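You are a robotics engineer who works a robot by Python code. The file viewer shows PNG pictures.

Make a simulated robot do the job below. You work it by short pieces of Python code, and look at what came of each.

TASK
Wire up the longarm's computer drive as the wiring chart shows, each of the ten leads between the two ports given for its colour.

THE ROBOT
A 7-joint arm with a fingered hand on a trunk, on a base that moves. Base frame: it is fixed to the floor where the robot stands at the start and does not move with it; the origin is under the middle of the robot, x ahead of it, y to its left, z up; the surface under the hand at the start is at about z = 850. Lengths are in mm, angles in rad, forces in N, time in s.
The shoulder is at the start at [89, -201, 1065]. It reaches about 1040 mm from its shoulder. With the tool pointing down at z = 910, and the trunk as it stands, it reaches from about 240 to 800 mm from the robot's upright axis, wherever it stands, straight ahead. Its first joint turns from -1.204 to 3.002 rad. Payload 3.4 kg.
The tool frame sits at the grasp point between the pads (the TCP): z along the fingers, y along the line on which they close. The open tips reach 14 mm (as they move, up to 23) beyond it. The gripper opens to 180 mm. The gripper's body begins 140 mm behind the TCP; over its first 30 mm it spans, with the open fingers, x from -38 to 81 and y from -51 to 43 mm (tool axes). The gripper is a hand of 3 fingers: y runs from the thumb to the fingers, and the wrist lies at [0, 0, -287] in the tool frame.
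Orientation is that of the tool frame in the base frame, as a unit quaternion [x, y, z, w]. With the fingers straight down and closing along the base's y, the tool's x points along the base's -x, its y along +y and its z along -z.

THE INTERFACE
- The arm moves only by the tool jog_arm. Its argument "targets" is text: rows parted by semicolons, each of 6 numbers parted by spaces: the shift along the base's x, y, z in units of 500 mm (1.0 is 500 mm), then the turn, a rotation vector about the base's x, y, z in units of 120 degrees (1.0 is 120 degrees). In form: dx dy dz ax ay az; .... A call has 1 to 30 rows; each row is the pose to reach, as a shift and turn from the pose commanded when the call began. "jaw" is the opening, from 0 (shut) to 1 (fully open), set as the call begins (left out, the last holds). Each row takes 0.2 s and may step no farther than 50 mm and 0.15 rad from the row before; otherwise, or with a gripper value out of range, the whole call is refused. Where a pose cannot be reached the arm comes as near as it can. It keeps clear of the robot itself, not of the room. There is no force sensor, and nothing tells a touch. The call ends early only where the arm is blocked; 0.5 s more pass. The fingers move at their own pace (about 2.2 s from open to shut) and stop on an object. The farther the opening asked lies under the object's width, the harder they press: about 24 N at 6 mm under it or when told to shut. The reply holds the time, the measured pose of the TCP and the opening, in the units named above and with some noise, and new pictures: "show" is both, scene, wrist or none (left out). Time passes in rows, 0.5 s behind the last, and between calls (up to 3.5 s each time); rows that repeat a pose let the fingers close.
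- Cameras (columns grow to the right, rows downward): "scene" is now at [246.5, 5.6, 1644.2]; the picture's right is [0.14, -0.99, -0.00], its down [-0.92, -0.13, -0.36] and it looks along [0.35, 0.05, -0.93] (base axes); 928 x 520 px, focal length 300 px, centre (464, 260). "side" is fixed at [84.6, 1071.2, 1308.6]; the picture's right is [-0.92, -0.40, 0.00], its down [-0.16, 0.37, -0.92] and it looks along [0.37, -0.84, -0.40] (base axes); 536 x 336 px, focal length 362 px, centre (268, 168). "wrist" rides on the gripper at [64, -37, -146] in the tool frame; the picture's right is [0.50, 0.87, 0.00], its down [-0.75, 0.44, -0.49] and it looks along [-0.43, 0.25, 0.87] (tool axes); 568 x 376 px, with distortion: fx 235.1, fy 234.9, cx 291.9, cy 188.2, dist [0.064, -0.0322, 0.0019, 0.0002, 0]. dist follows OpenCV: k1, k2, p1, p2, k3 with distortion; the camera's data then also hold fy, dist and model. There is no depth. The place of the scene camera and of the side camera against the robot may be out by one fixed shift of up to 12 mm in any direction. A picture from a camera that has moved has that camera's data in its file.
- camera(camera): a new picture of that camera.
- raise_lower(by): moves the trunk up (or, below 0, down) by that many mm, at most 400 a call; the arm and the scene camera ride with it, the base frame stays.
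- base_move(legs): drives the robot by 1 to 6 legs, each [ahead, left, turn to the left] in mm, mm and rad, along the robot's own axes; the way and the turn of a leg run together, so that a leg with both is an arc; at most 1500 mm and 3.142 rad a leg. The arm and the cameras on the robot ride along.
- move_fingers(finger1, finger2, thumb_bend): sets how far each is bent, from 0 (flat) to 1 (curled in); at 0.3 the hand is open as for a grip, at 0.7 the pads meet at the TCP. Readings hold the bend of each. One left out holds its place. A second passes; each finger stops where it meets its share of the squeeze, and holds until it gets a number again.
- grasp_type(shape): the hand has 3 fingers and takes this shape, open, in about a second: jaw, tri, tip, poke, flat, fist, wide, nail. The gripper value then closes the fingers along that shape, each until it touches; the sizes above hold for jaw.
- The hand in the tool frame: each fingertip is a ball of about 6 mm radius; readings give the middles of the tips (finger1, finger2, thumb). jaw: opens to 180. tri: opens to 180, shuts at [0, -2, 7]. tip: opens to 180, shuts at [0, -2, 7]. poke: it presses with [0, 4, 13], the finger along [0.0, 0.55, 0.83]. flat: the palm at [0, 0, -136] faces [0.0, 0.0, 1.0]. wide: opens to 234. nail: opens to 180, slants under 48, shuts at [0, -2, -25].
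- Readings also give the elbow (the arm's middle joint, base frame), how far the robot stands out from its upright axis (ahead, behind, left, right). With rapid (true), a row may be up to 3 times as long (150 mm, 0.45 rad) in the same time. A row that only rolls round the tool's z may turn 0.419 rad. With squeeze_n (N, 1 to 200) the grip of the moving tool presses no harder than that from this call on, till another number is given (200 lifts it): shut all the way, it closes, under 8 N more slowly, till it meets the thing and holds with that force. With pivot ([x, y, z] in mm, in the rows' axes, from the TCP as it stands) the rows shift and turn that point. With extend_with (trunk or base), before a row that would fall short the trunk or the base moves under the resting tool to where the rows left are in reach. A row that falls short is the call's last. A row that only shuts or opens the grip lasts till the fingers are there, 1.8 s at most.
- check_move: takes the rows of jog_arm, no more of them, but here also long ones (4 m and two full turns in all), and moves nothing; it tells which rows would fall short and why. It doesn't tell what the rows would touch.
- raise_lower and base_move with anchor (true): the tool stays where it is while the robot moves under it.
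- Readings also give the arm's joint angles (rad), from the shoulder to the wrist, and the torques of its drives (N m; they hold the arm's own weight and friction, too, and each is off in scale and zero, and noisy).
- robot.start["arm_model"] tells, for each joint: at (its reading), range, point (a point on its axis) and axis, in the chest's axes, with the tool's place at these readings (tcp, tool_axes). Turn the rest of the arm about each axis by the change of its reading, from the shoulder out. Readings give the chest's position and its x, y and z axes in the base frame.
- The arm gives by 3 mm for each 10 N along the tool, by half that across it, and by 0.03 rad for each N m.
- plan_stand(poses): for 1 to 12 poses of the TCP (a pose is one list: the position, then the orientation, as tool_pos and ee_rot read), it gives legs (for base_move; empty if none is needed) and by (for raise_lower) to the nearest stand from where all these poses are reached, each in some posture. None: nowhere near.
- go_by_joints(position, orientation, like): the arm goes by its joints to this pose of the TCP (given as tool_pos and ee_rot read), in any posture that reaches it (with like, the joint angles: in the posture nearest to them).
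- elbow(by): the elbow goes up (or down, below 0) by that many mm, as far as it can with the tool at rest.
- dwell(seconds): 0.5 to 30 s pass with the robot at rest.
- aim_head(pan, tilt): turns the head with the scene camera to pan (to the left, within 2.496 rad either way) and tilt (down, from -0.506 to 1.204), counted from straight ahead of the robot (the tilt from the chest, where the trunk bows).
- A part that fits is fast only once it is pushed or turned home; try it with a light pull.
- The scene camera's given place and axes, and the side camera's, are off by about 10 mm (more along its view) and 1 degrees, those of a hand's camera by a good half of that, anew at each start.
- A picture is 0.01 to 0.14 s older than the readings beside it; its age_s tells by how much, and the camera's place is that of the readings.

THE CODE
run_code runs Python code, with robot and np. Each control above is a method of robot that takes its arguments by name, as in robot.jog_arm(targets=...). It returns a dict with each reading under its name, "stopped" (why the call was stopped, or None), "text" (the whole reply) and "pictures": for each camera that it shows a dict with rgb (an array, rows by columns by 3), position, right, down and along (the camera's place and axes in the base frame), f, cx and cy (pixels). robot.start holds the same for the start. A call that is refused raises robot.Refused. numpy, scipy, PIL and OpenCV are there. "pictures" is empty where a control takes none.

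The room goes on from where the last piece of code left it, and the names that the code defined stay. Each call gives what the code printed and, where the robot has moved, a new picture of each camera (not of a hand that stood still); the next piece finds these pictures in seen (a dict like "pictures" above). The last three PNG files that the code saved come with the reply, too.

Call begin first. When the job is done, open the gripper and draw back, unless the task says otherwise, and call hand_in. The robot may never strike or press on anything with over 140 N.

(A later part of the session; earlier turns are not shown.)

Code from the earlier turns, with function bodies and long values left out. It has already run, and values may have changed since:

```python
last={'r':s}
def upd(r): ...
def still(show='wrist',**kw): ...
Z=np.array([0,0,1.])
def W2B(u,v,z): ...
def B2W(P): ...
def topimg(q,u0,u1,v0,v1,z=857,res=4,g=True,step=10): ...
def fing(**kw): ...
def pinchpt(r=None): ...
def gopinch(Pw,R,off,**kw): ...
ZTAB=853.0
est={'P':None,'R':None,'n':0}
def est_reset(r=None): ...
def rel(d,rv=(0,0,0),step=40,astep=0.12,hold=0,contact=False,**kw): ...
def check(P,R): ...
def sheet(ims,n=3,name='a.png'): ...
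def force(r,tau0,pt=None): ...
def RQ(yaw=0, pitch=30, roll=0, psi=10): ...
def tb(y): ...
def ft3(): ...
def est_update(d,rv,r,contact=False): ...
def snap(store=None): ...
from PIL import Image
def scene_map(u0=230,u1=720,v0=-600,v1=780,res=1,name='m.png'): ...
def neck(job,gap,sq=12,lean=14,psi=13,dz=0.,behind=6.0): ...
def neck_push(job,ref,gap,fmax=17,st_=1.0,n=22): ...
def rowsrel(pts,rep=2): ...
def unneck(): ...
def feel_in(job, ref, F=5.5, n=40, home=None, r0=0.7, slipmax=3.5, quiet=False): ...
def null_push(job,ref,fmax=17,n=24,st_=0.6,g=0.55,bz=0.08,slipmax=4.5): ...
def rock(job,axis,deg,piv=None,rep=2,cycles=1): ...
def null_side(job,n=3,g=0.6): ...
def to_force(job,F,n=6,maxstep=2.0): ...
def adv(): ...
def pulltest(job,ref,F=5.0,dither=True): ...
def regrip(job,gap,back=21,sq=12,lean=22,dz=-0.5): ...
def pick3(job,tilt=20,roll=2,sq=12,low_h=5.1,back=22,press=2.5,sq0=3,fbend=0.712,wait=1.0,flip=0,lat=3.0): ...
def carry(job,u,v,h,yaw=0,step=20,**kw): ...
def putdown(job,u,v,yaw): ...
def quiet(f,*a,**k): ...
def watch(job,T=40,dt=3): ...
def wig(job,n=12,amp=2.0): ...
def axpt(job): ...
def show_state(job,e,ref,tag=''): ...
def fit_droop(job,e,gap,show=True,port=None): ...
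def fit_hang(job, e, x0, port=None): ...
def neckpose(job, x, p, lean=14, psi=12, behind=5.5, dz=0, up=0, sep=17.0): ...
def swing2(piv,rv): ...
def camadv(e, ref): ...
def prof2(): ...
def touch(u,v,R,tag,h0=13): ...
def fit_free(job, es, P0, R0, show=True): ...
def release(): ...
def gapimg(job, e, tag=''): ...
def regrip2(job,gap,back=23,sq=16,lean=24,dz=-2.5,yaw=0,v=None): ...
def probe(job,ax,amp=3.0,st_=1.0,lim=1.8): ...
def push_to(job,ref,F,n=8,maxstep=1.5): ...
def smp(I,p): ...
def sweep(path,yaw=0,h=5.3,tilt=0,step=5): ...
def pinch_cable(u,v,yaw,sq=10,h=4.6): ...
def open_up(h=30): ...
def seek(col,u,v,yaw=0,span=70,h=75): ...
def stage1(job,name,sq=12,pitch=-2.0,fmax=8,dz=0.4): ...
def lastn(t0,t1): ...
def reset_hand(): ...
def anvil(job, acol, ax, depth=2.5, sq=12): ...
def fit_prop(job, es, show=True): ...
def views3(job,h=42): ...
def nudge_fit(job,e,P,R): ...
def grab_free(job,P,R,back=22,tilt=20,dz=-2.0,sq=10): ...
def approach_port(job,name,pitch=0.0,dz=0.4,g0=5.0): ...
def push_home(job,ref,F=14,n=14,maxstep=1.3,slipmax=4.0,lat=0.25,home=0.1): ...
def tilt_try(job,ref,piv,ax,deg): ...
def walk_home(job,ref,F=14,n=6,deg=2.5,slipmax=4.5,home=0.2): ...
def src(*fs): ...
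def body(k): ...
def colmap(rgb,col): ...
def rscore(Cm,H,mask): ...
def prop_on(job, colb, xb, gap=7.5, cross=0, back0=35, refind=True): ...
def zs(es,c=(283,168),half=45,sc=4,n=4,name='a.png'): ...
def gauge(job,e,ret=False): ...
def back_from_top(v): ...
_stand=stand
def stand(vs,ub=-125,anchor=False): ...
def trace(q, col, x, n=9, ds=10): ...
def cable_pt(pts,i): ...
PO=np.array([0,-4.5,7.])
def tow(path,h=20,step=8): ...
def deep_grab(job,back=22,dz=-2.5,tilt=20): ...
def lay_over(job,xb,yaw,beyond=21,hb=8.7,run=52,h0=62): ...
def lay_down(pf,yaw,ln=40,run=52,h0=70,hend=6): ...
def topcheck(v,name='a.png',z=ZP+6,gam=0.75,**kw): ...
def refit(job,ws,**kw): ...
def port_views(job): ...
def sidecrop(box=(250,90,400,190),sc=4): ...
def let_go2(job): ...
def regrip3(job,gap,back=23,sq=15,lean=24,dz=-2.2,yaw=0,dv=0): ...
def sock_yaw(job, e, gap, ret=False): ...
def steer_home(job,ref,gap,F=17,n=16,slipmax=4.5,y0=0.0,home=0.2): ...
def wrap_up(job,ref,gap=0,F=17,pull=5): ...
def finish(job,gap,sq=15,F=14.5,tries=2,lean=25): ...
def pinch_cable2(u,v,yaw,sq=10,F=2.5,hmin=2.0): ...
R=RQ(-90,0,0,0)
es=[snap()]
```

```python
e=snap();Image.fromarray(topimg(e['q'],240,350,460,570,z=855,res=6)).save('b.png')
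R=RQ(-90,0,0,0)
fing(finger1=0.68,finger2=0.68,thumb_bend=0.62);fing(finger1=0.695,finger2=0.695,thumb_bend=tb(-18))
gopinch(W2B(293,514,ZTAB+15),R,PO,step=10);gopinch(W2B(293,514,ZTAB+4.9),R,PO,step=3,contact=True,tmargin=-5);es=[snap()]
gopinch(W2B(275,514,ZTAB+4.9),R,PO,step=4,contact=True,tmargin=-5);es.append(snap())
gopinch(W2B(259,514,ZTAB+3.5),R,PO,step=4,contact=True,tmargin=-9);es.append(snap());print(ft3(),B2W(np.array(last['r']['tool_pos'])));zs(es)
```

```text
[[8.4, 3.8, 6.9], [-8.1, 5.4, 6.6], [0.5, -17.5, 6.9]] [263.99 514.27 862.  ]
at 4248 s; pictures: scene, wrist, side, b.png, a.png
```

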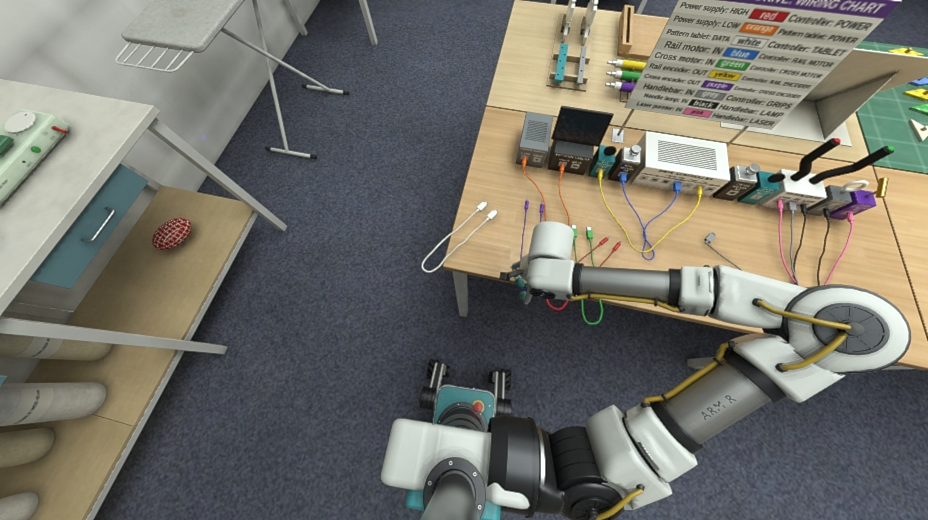

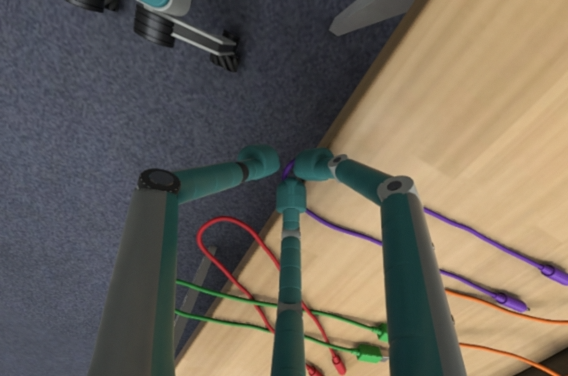

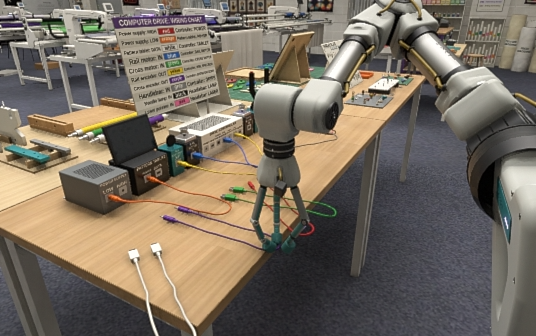

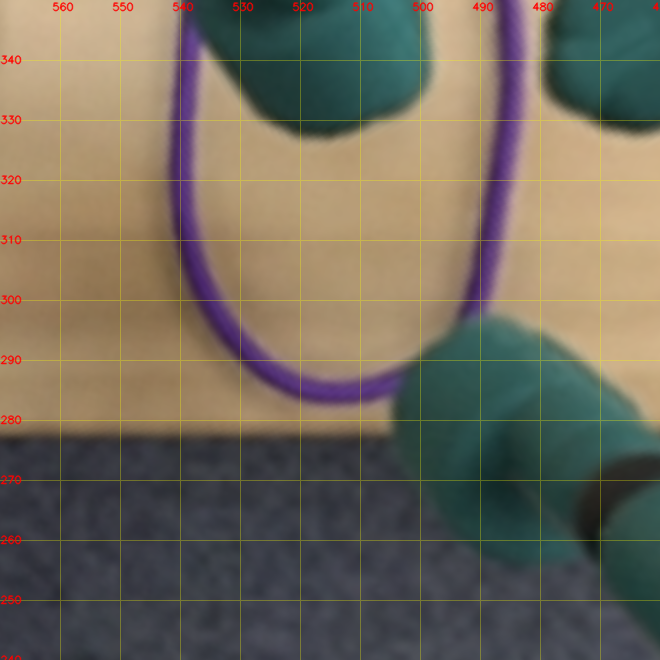

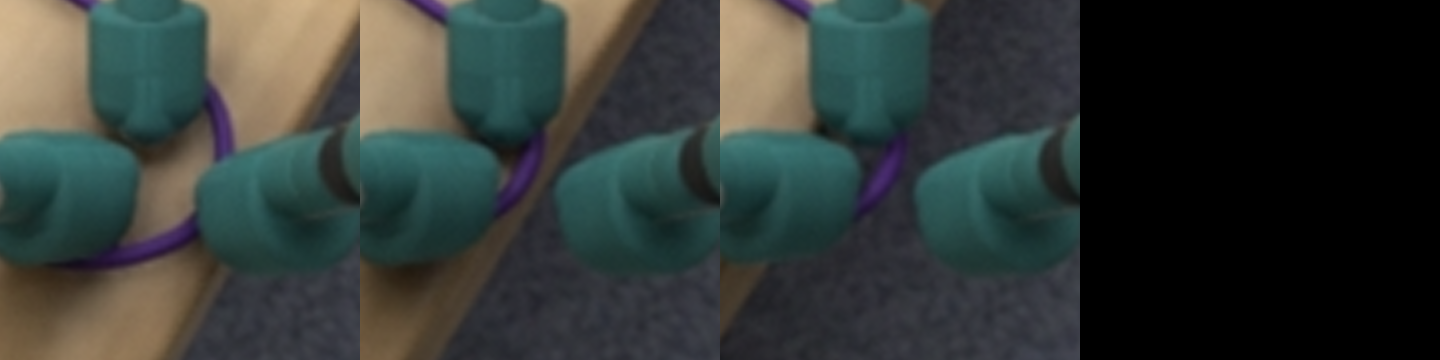

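```python
gopinch(W2B(253,514,ZTAB+3.0),R,PO,step=3,contact=True,tmargin=-12)
gopinch(W2B(254,514,ZTAB+0.5),R,PO,step=2,contact=True,tmargin=-12);es=[snap()]
still('none',jaw=0,squeeze_n=12);upd(robot.dwell(seconds=0.5));es.append(snap());print(ft3())
rel(Z*12,step=3,contact=True);es.append(snap());print(ft3());rel(Z*20,step=5,contact=True);es.append(snap());print(ft3());zs(es)
```

```text
[[4.1, 2.5, 9.2], [-4.3, 2.1, 9.2], [-0.3, -3.6, 7.3]]
[[3.1, 2.9, 7.9], [-3.2, 3.3, 7.7], [-0.3, -3.6, 7.3]]
[[3.1, 2.9, 7.9], [-3.2, 3.3, 7.7], [-0.3, -2.8, 7.0]]
at 4256 s; pictures: scene, wrist, side, a.png
```

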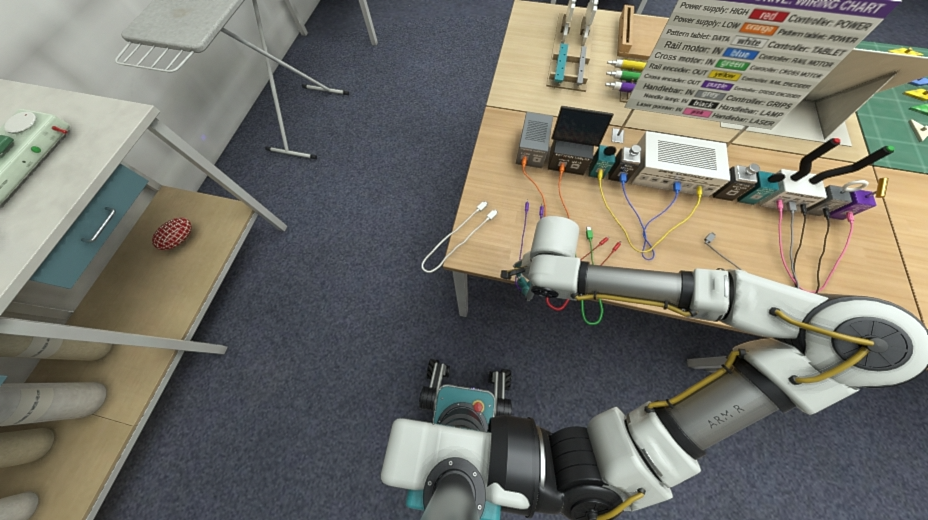

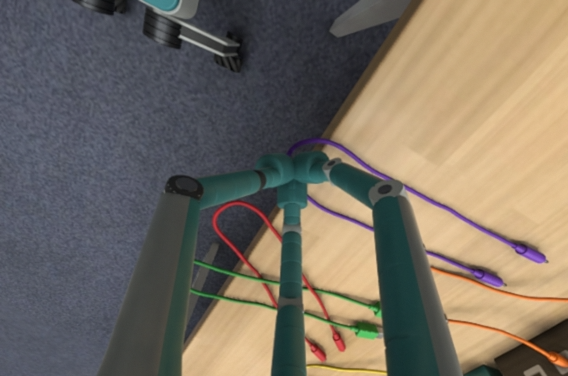

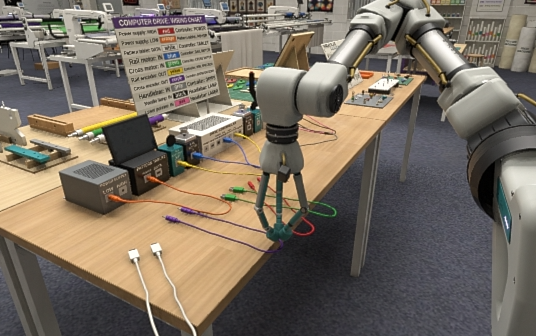

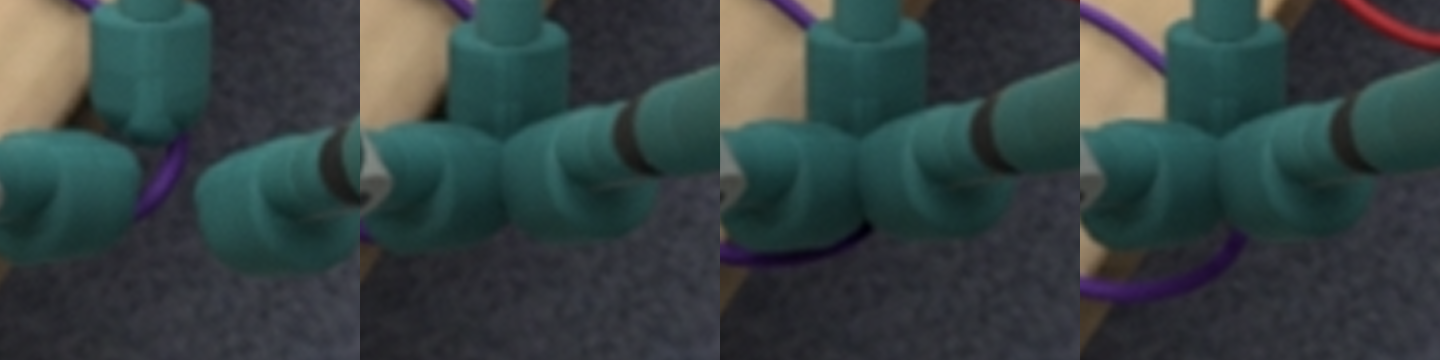

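```python
open_up(5);e=snap();a=topimg(e['q'],220,320,460,570,z=854,res=6)
gopinch(W2B(300,514,ZTAB+37),R,PO,step=20);e2=snap();b=topimg(e2['q'],220,320,460,570,z=854,res=6);sheet([a,b],2);sidecrop((220,190,340,280),6)
```

```text
at 4263 s; pictures: scene, wrist, side, a.png
```

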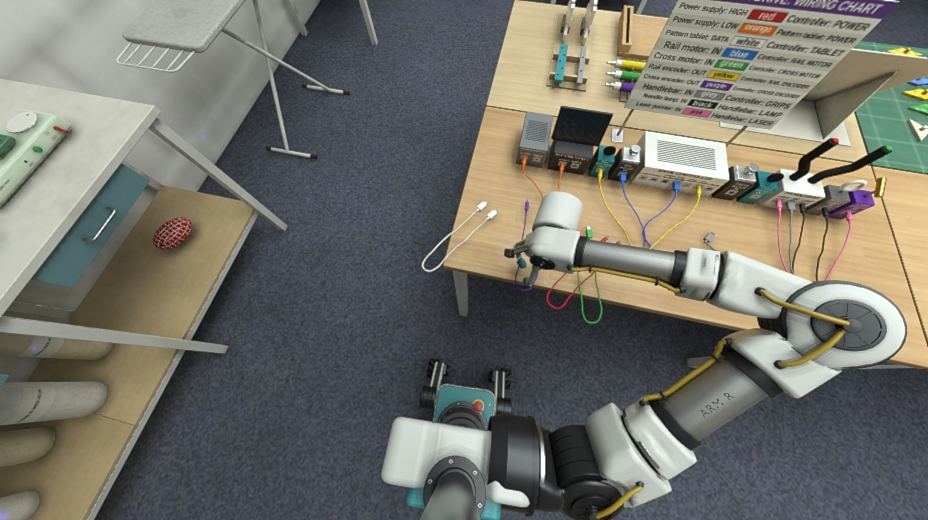

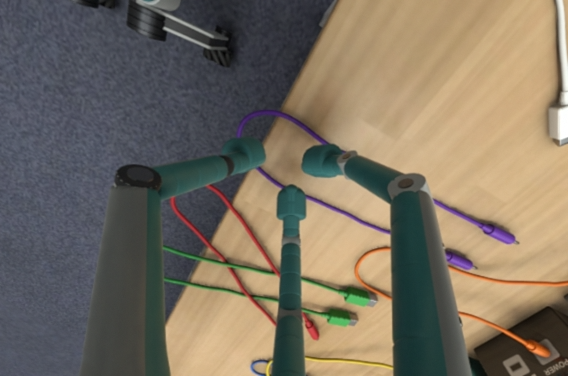

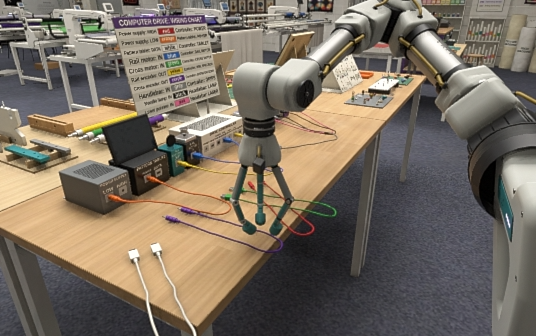

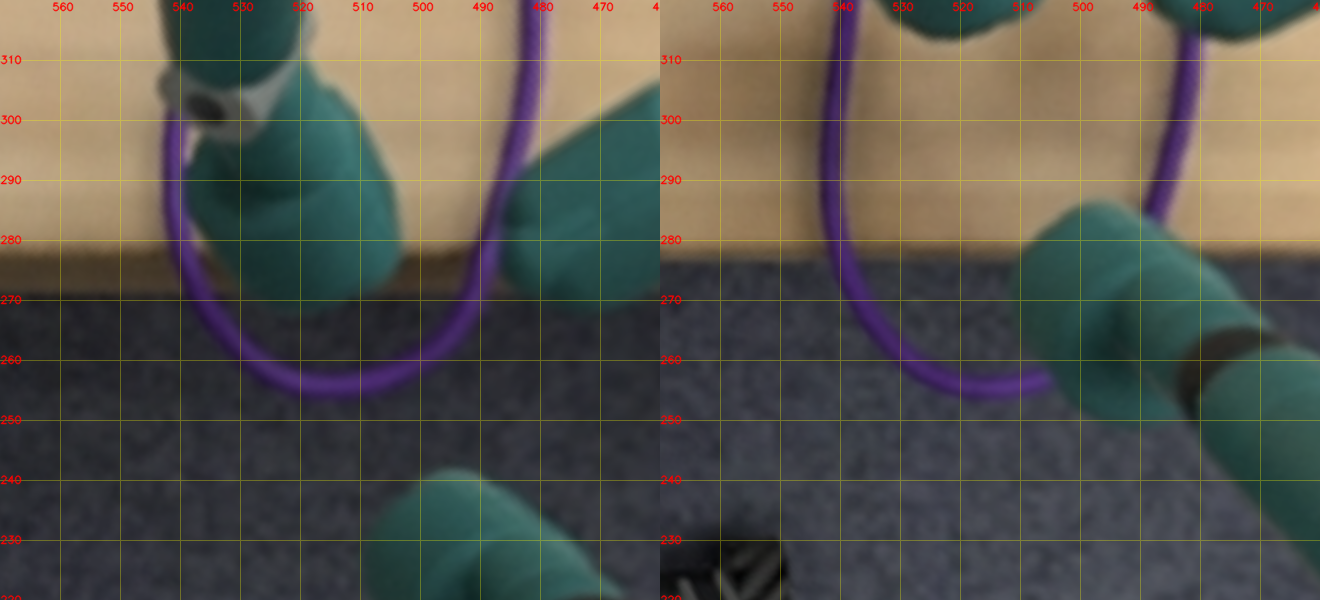

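```python
gopinch(W2B(257.5,514,ZTAB+25),R,PO,step=15)
fing(finger1=0.68,finger2=0.68,thumb_bend=0.62);fing(finger1=0.697,finger2=0.697,thumb_bend=tb(-18))
gopinch(W2B(257.5,514,ZTAB+8),R,PO,step=6);es=[snap()];tau0=np.array(es[0]['r']['joint torques'])
gopinch(W2B(257.5,514,ZTAB-2.5),R,PO,step=3,contact=True,tmargin=-15);es.append(snap());print(force(es[-1]['r'],tau0),ft3())
still('none',jaw=0,squeeze_n=12);upd(robot.dwell(seconds=0.5));es.append(snap());print(ft3())
rel(Z*14,step=3,contact=True);es.append(snap());print(ft3());rel(Z*20,step=5,contact=True);es.append(snap());print(ft3());zs(es,n=5)
```

```text
[-0.06 -0.15  1.04] [[6.8, 4.8, 7.2], [-8.3, 4.6, 6.8], [0.3, -18.7, 6.3]]
[[3.2, 0.8, 8.3], [-2.3, 1.9, 7.6], [-0.3, -9.9, 8.2]]
[[3.2, 0.8, 8.3], [-3.1, 0.5, 8.1], [-0.3, -9.9, 8.2]]
[[3.2, 0.8, 8.3], [-3.1, 0.5, 8.1], [-0.3, -9.9, 8.2]]
at 4274 s; pictures: scene, wrist, side, a.png
```

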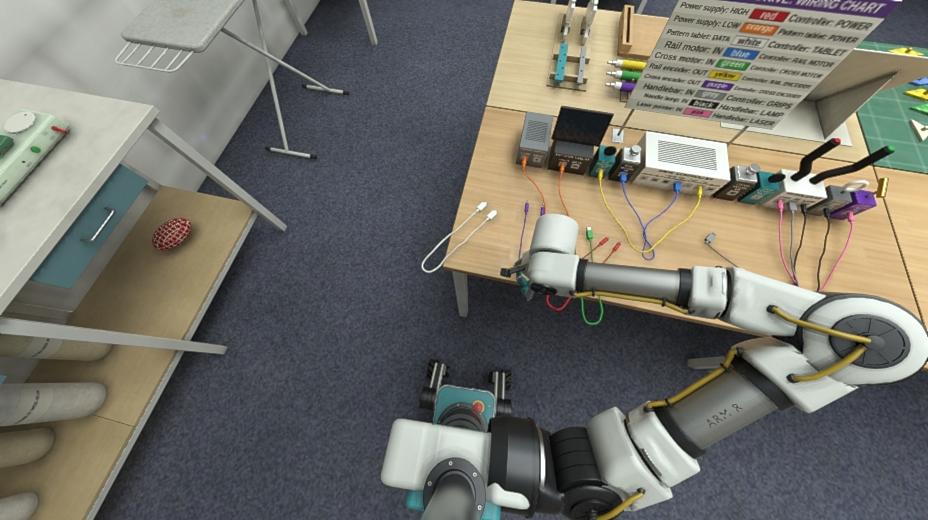

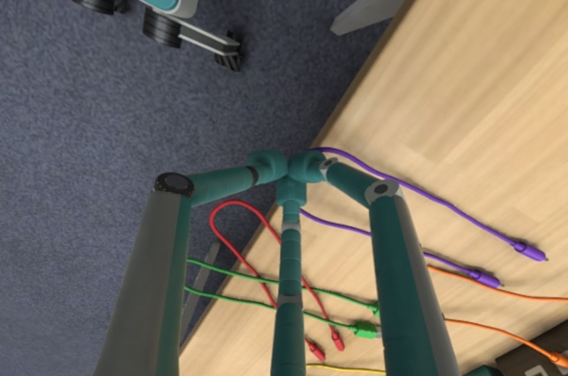

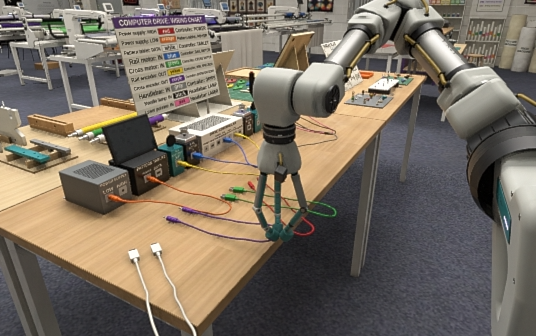

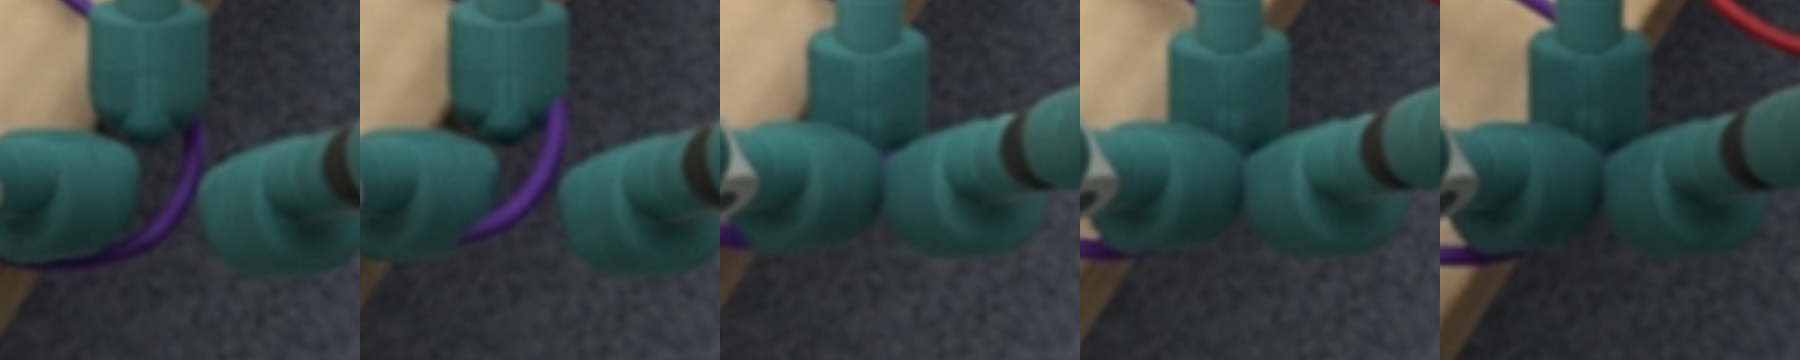

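```python
for u,h in((275,90),(310,160),(360,230),(420,290)):
    e=tow([(u,514,-90)],h=h,step=12);print(ft3()[2])
e=tow([(430,514,-90)],h=335,step=12);upd(robot.dwell(seconds=1));e=snap();print(ft3())
```

```text
[-0.3, -9.9, 8.2]
[-0.3, -9.9, 8.2]
[-0.3, -9.9, 8.2]
[-0.3, -9.9, 8.2]
[[3.2, 0.8, 8.3], [-1.4, 1.7, 8.3], [-0.3, -9.9, 8.2]]
at 4286 s; pictures: scene, wrist, side
```

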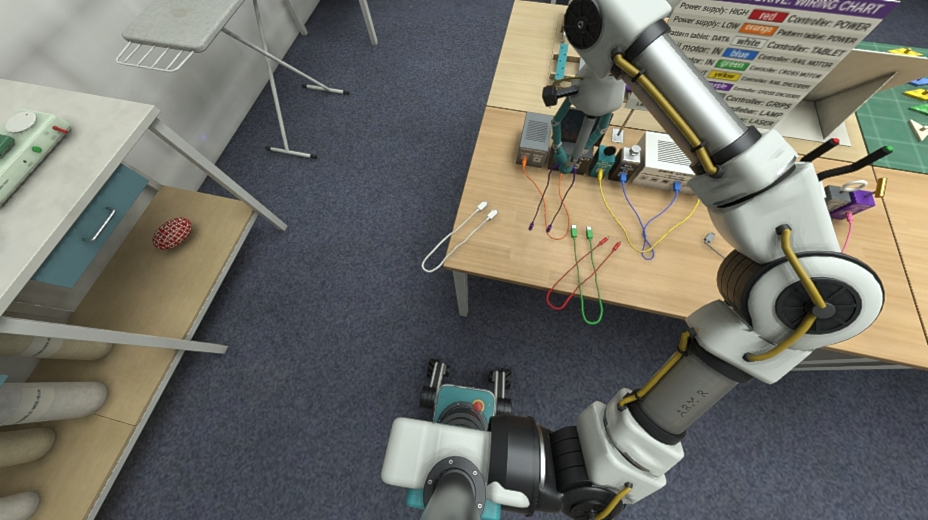

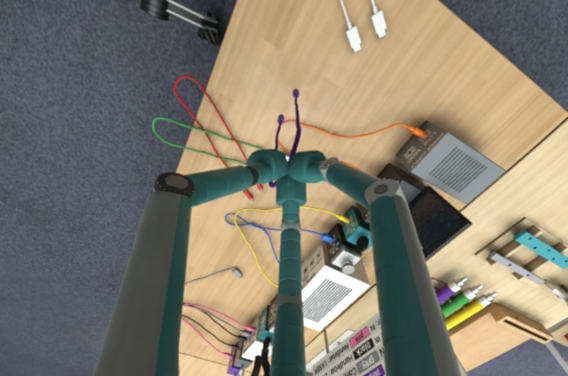

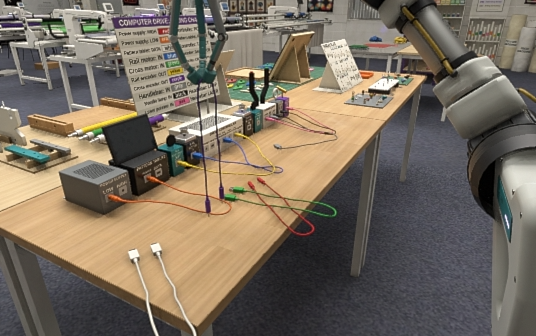

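```python
stand(50,ub=-190);print(ft3());e=snap();scene_map(res=1.2);Image.fromarray(topimg(e['q'],270,700,-250,350,z=857,res=2,step=50)).save('a.png')
```

```text
base at [-172.8, 262.9, -0.006] tool [ 437.  160. 1194.]
[[3.2, 0.8, 8.3], [-1.4, 1.7, 8.3], [-0.3, -9.9, 8.2]]
at 4298 s; pictures: scene, wrist, side, m.png, a.png
```

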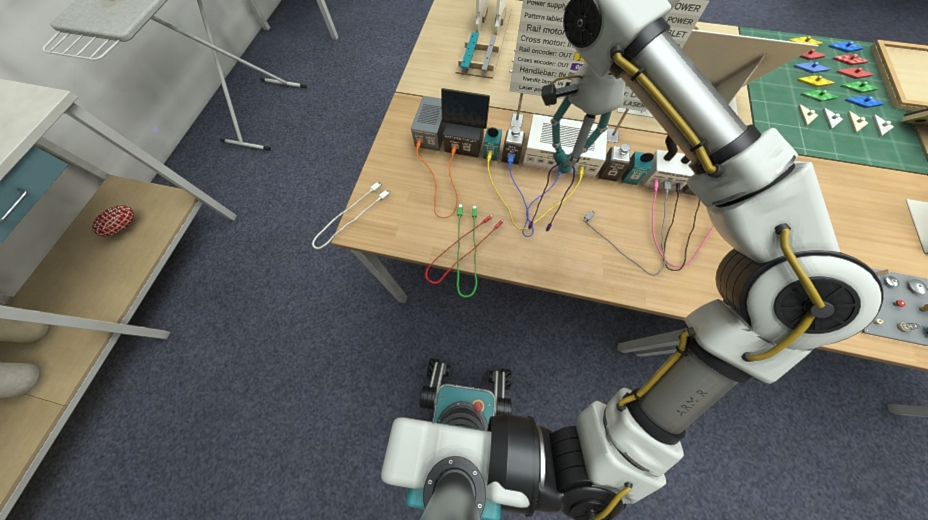

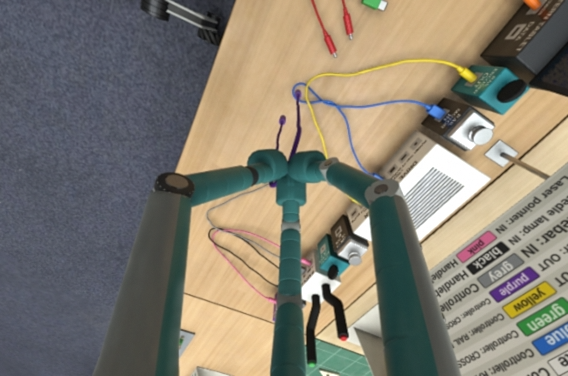

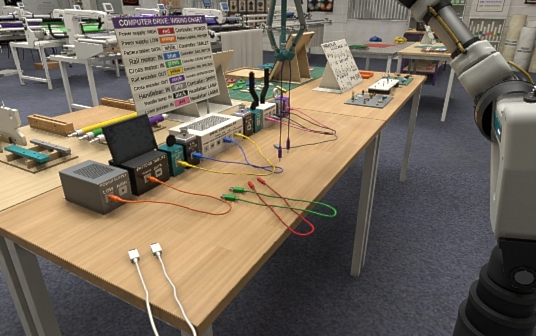

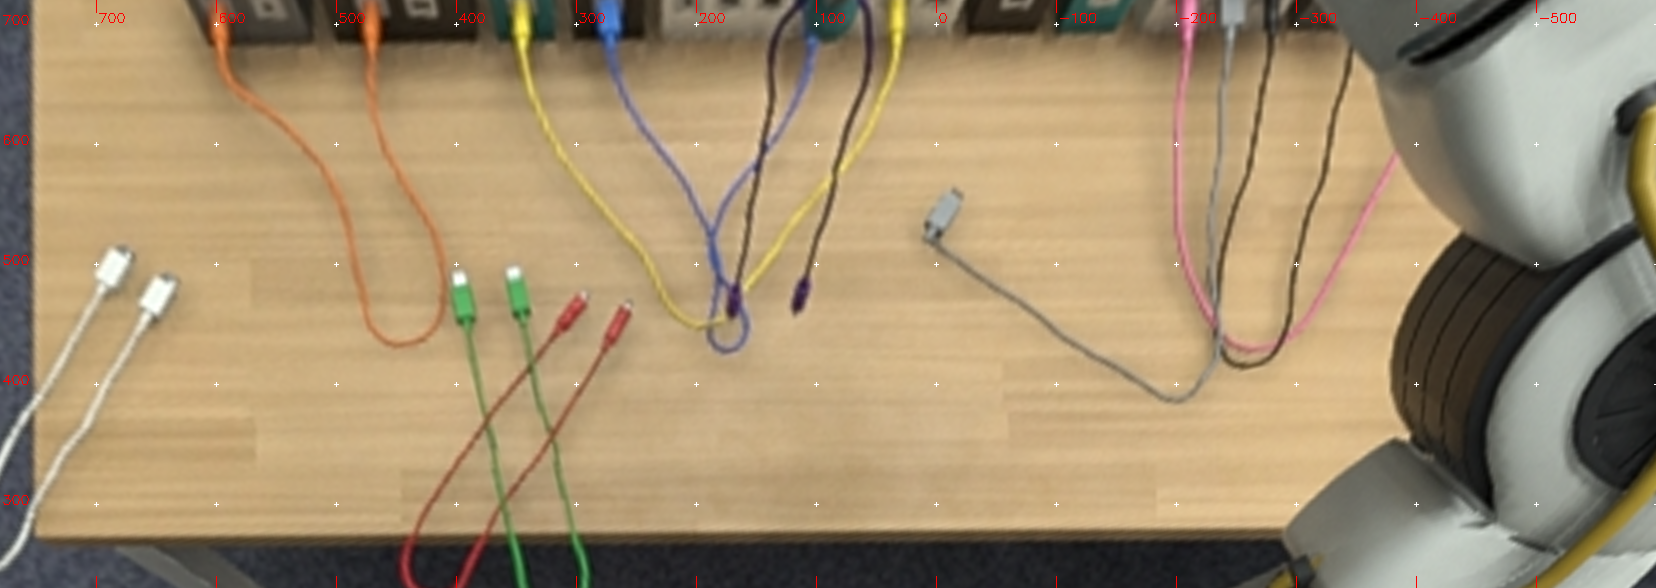

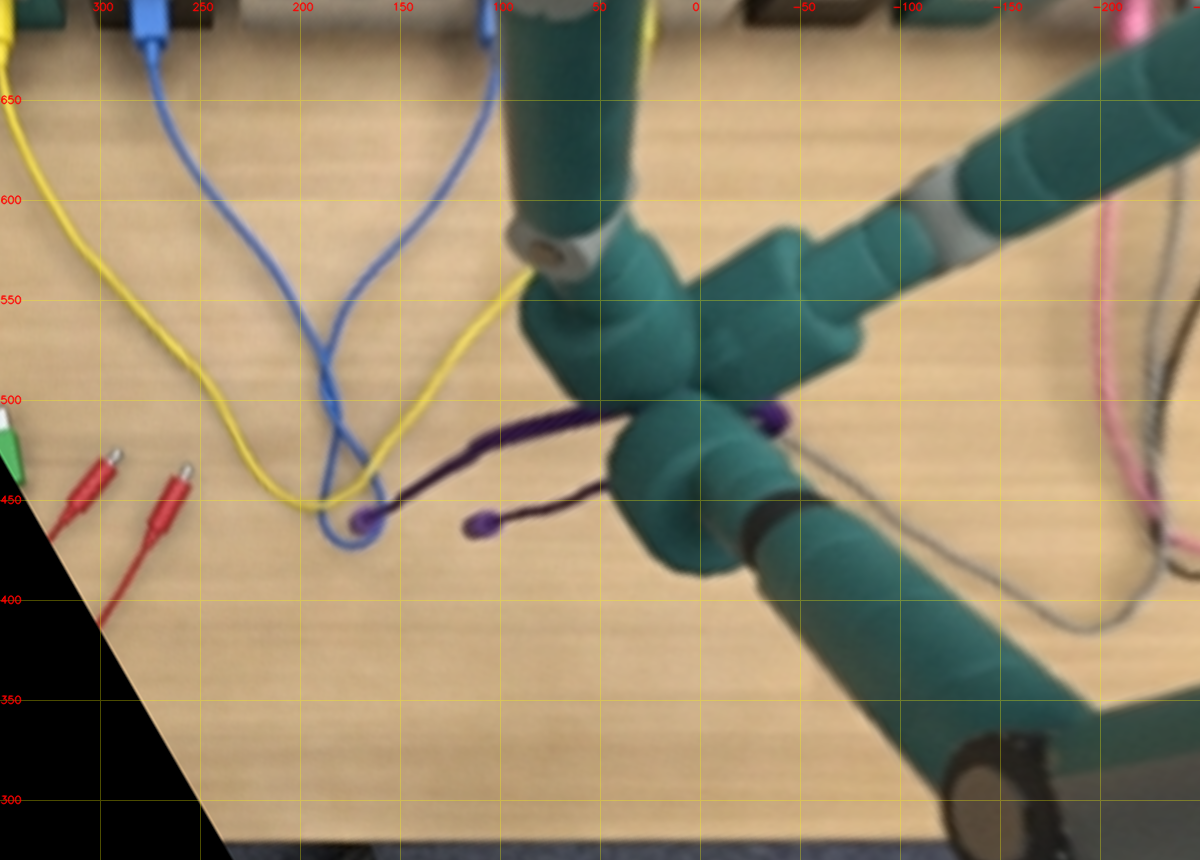

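```python
stand(-40,ub=-125);print(ft3())
print(check(W2B(558,-75,ZTAB+320)-RQ(-145,0,0,0).apply(PO),RQ(-145,0,0,0)))
e=tow([(500,0,-120)],h=330,step=12);print(ft3())
```

```text
base at [-103.2, 175.7, -0.006] tool [ 509.   66. 1194.]
Traceback (most recent call last):
  File "code362", line 1, in <module>
    stand(-40,ub=-125);print(ft3())
    ~~~~~^^^^^^^^^^^^^
  File "code274", line 8, in stand
    p0=np.array(last['r']['tool_pos']);rel(Z*0.5,contact=True);upd(robot.dwell(seconds=1));r=still('none')
                                       ~~~^^^^^^^^^^^^^^^^^^^^
  File "code21", line 24, in rel
    est_update(d/k,rv/k,r,contact)
    ~~~~~~~~~~^^^^^^^^^^^^^^^^^^^^
  File "code53", line 11, in est_update
    raise RuntimeError('pose off the command by %s %s'%(e,er))
RuntimeError: pose off the command by [  0.8 -10.9  -2.8] [ 0.01 -0.    0.  ]
at 4307 s; pictures: scene, wrist, side
```

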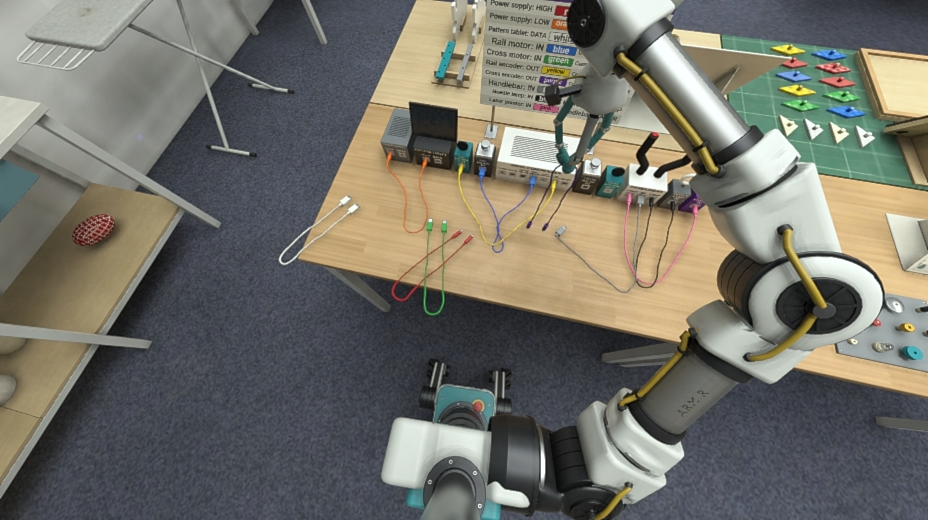

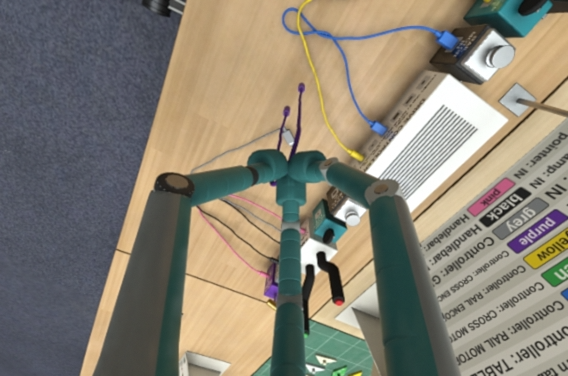

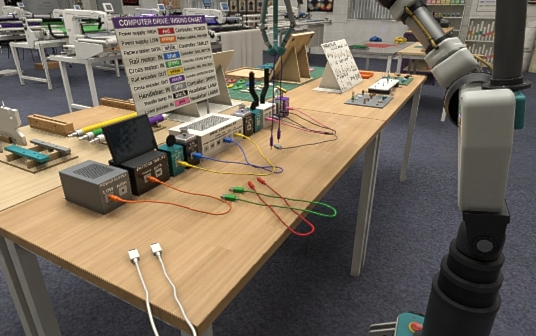

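```python
def settle():
    for i in range(6):
        p0=np.array(last['r']['tool_pos']);upd(robot.jog_arm(targets='0 0 0.001 0 0 0'));upd(robot.dwell(seconds=1));r=still('none');est_reset(r)
        if np.linalg.norm(np.array(r['tool_pos'])-p0)<1.5 and i>0: break
def stand(vs,ub=-125,anchor=False):
    _stand(vs,ub,anchor);settle()
settle();print(B2W(est['P']),last['r']['robot x, y, heading'])
Rr=RQ(-145,0,0,0);print(check(W2B(558,-75,ZTAB+315)-Rr.apply(PO),Rr))
```

```text
[ 506.8    88.39 1198.4 ] [-108.1, 183.0, -0.009]
every row is in reach
fingertips at the last pose, as now bent (base frame): [[554.0, -131.0, 1167.0], [549.0, -134.0, 1167.0], [546.0, -123.0, 1167.0]]
at 4314 s; pictures: scene, wrist, side
```

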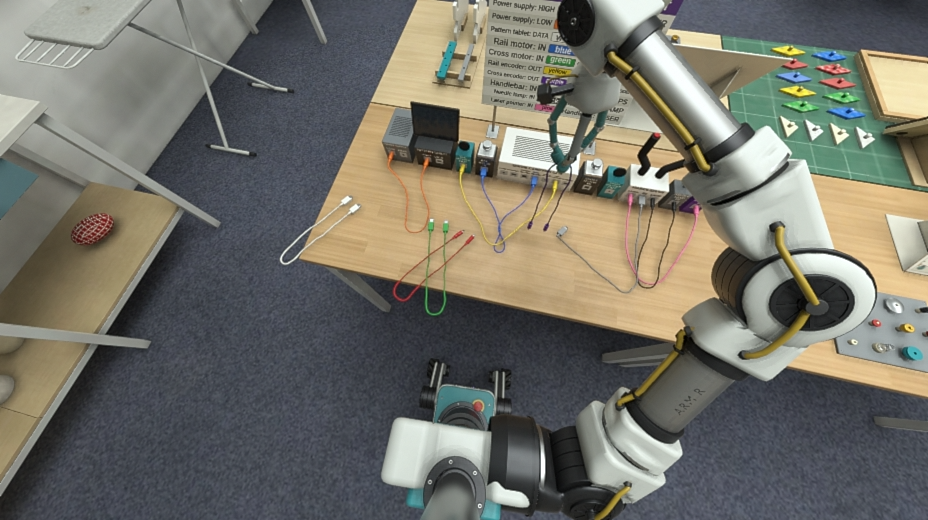

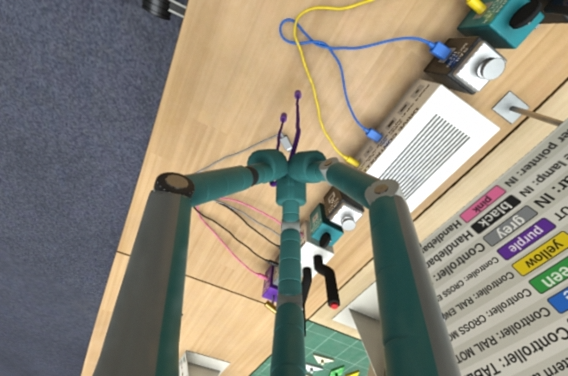

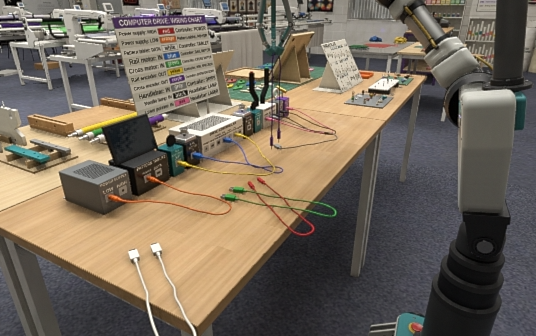

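```python
e=tow([(530,0,-120)],h=335,step=12);e=tow([(556,-72,-145)],h=330,step=10);upd(robot.dwell(seconds=2));e=tow([(556,-72,-145)],h=312,step=5);upd(robot.dwell(seconds=2));e=snap();print(ft3())
Image.fromarray(topimg(e['q'],440,680,-200,60,z=868,res=4,step=20)).save('a.png');sidecrop((230,90,340,175),7)
```

```text
[[3.2, 0.8, 8.3], [-1.4, 1.7, 8.3], [-0.3, -9.9, 8.2]]
at 4324 s; pictures: scene, wrist, side, a.png
```

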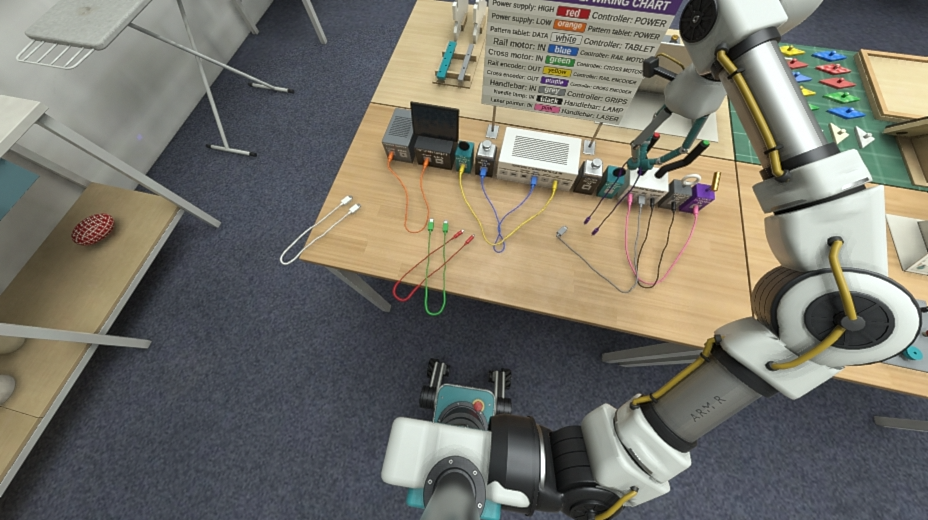

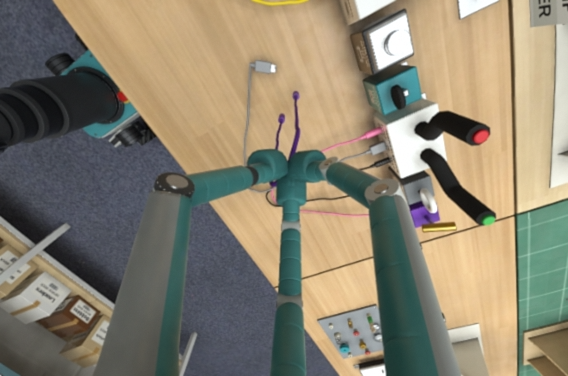

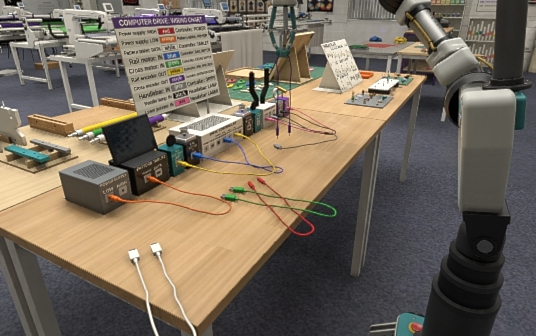

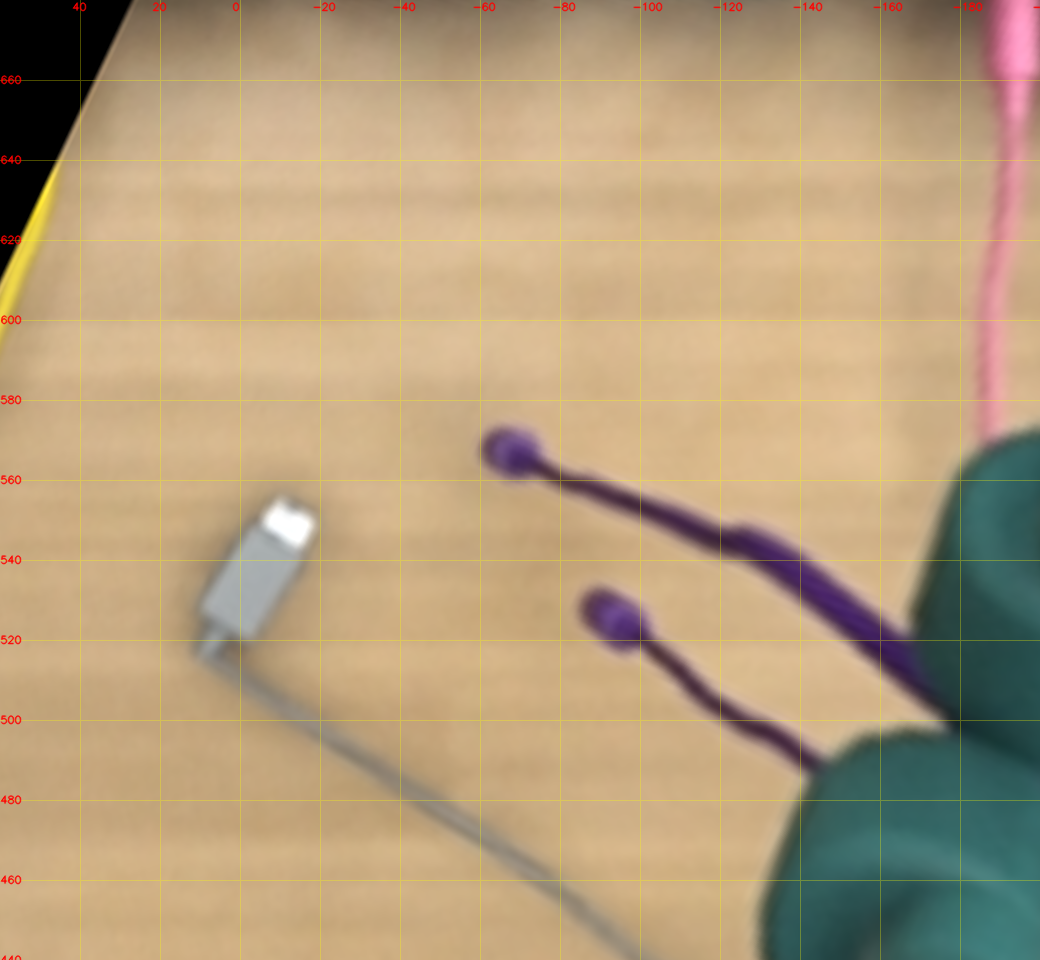

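```python
d_=np.array([np.cos(np.radians(-55)),np.sin(np.radians(-55))]);p0_=np.array([563,-67.]);es=[]
for dist,h in((0,305),(0,294),(8,287),(25,279),(55,260),(80,240),(131,200)):
    e=tow([(*(p0_-dist*d_),-145)],h=h,step=7);es.append(e)
sheet([topimg(x['q'],480,620,-130,40,z=859,res=3,step=20) for x in es[1:]],3)
```

```text
at 4336 s; pictures: scene, wrist, side, a.png
```

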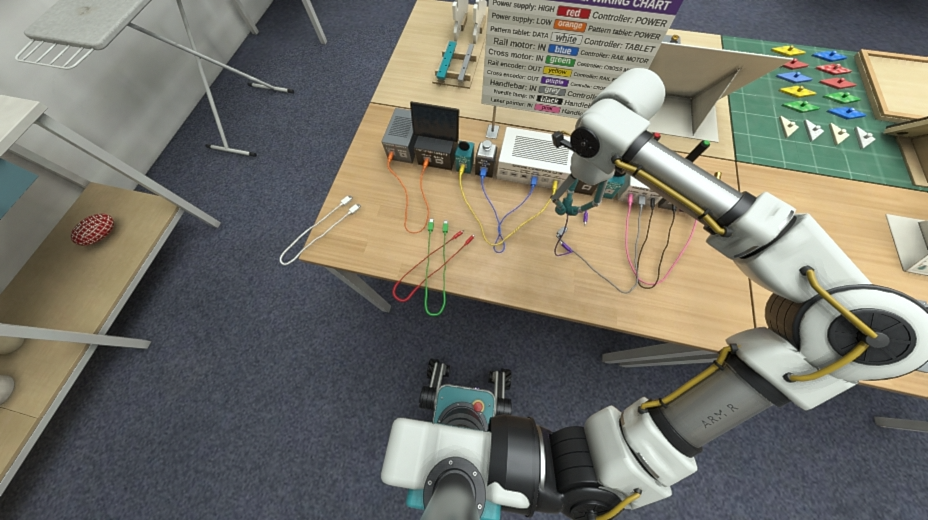

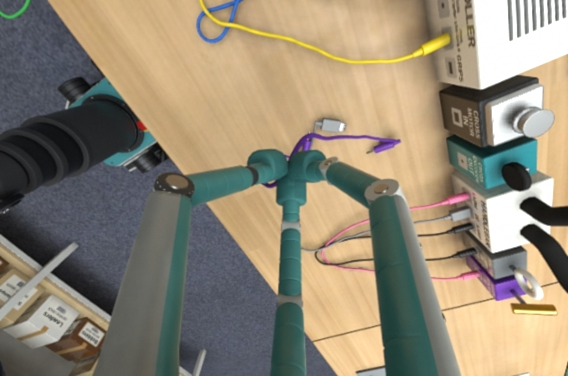

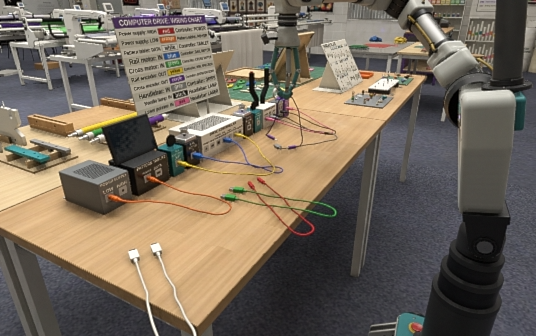

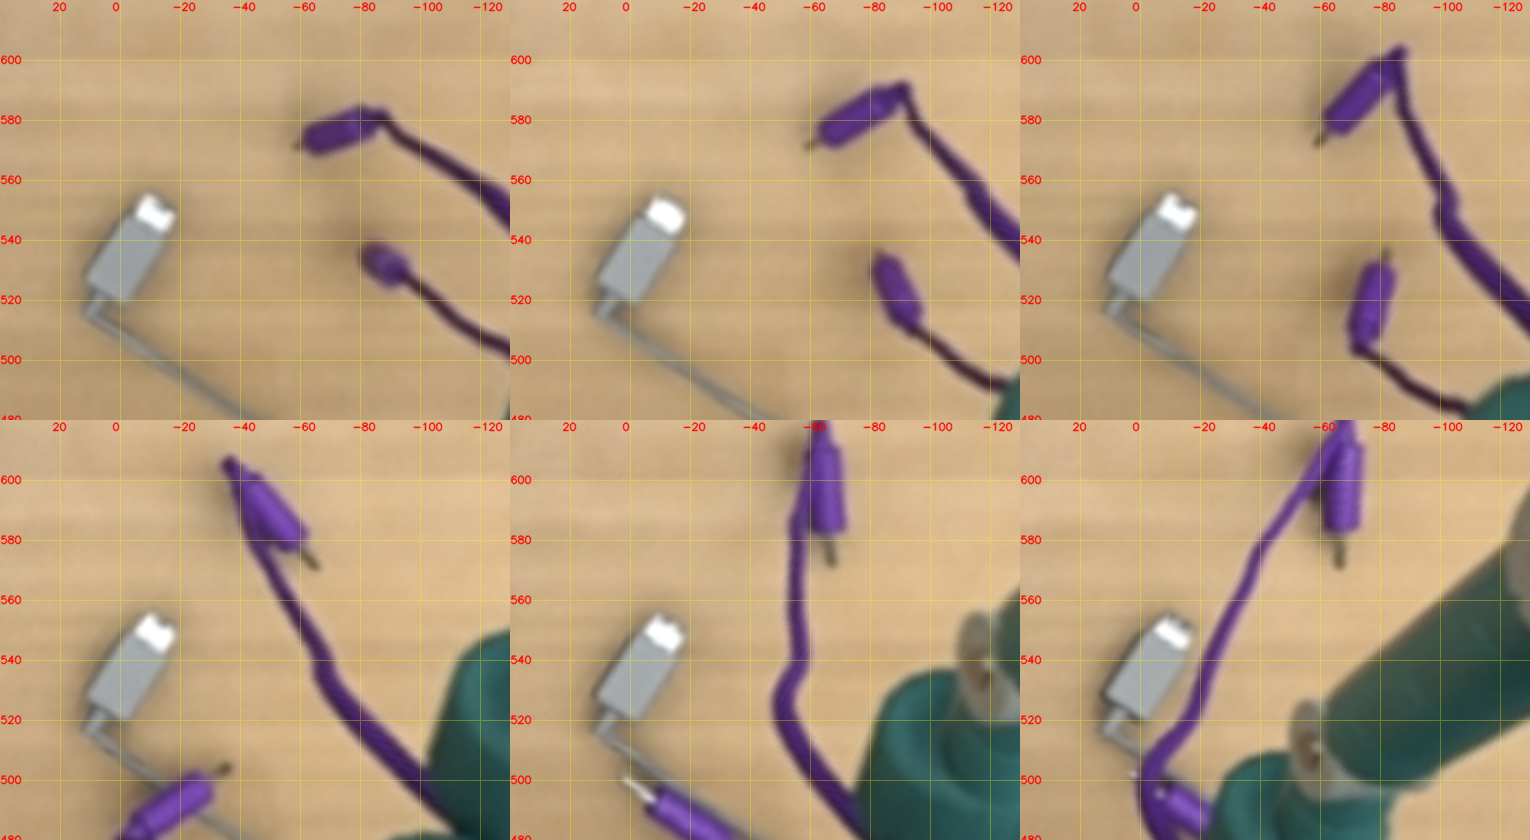

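```python
for dist,h in((110,240),(70,290),(30,325)): e=tow([(*(p0_-dist*d_),-145)],h=h,step=8)
p0_=np.array([580,-92.]);e=tow([(*(p0_+12*d_),-145)],h=322,step=8);upd(robot.dwell(seconds=3));es=[snap()]
for dist,h in((-12,309),(8,303),(45,294),(95,274),(145,242),(195,197)):
    e=tow([(*(p0_-dist*d_),-145)],h=h,step=7);es.append(e)
print(ft3());sheet([topimg(x['q'],480,620,-130,40,z=859,res=3,step=20) for x in es[1:]],3)
```

```text
[[3.2, 0.8, 8.3], [-1.4, 1.7, 8.3], [-0.3, -9.9, 8.2]]
at 4361 s; pictures: scene, wrist, side, a.png
```

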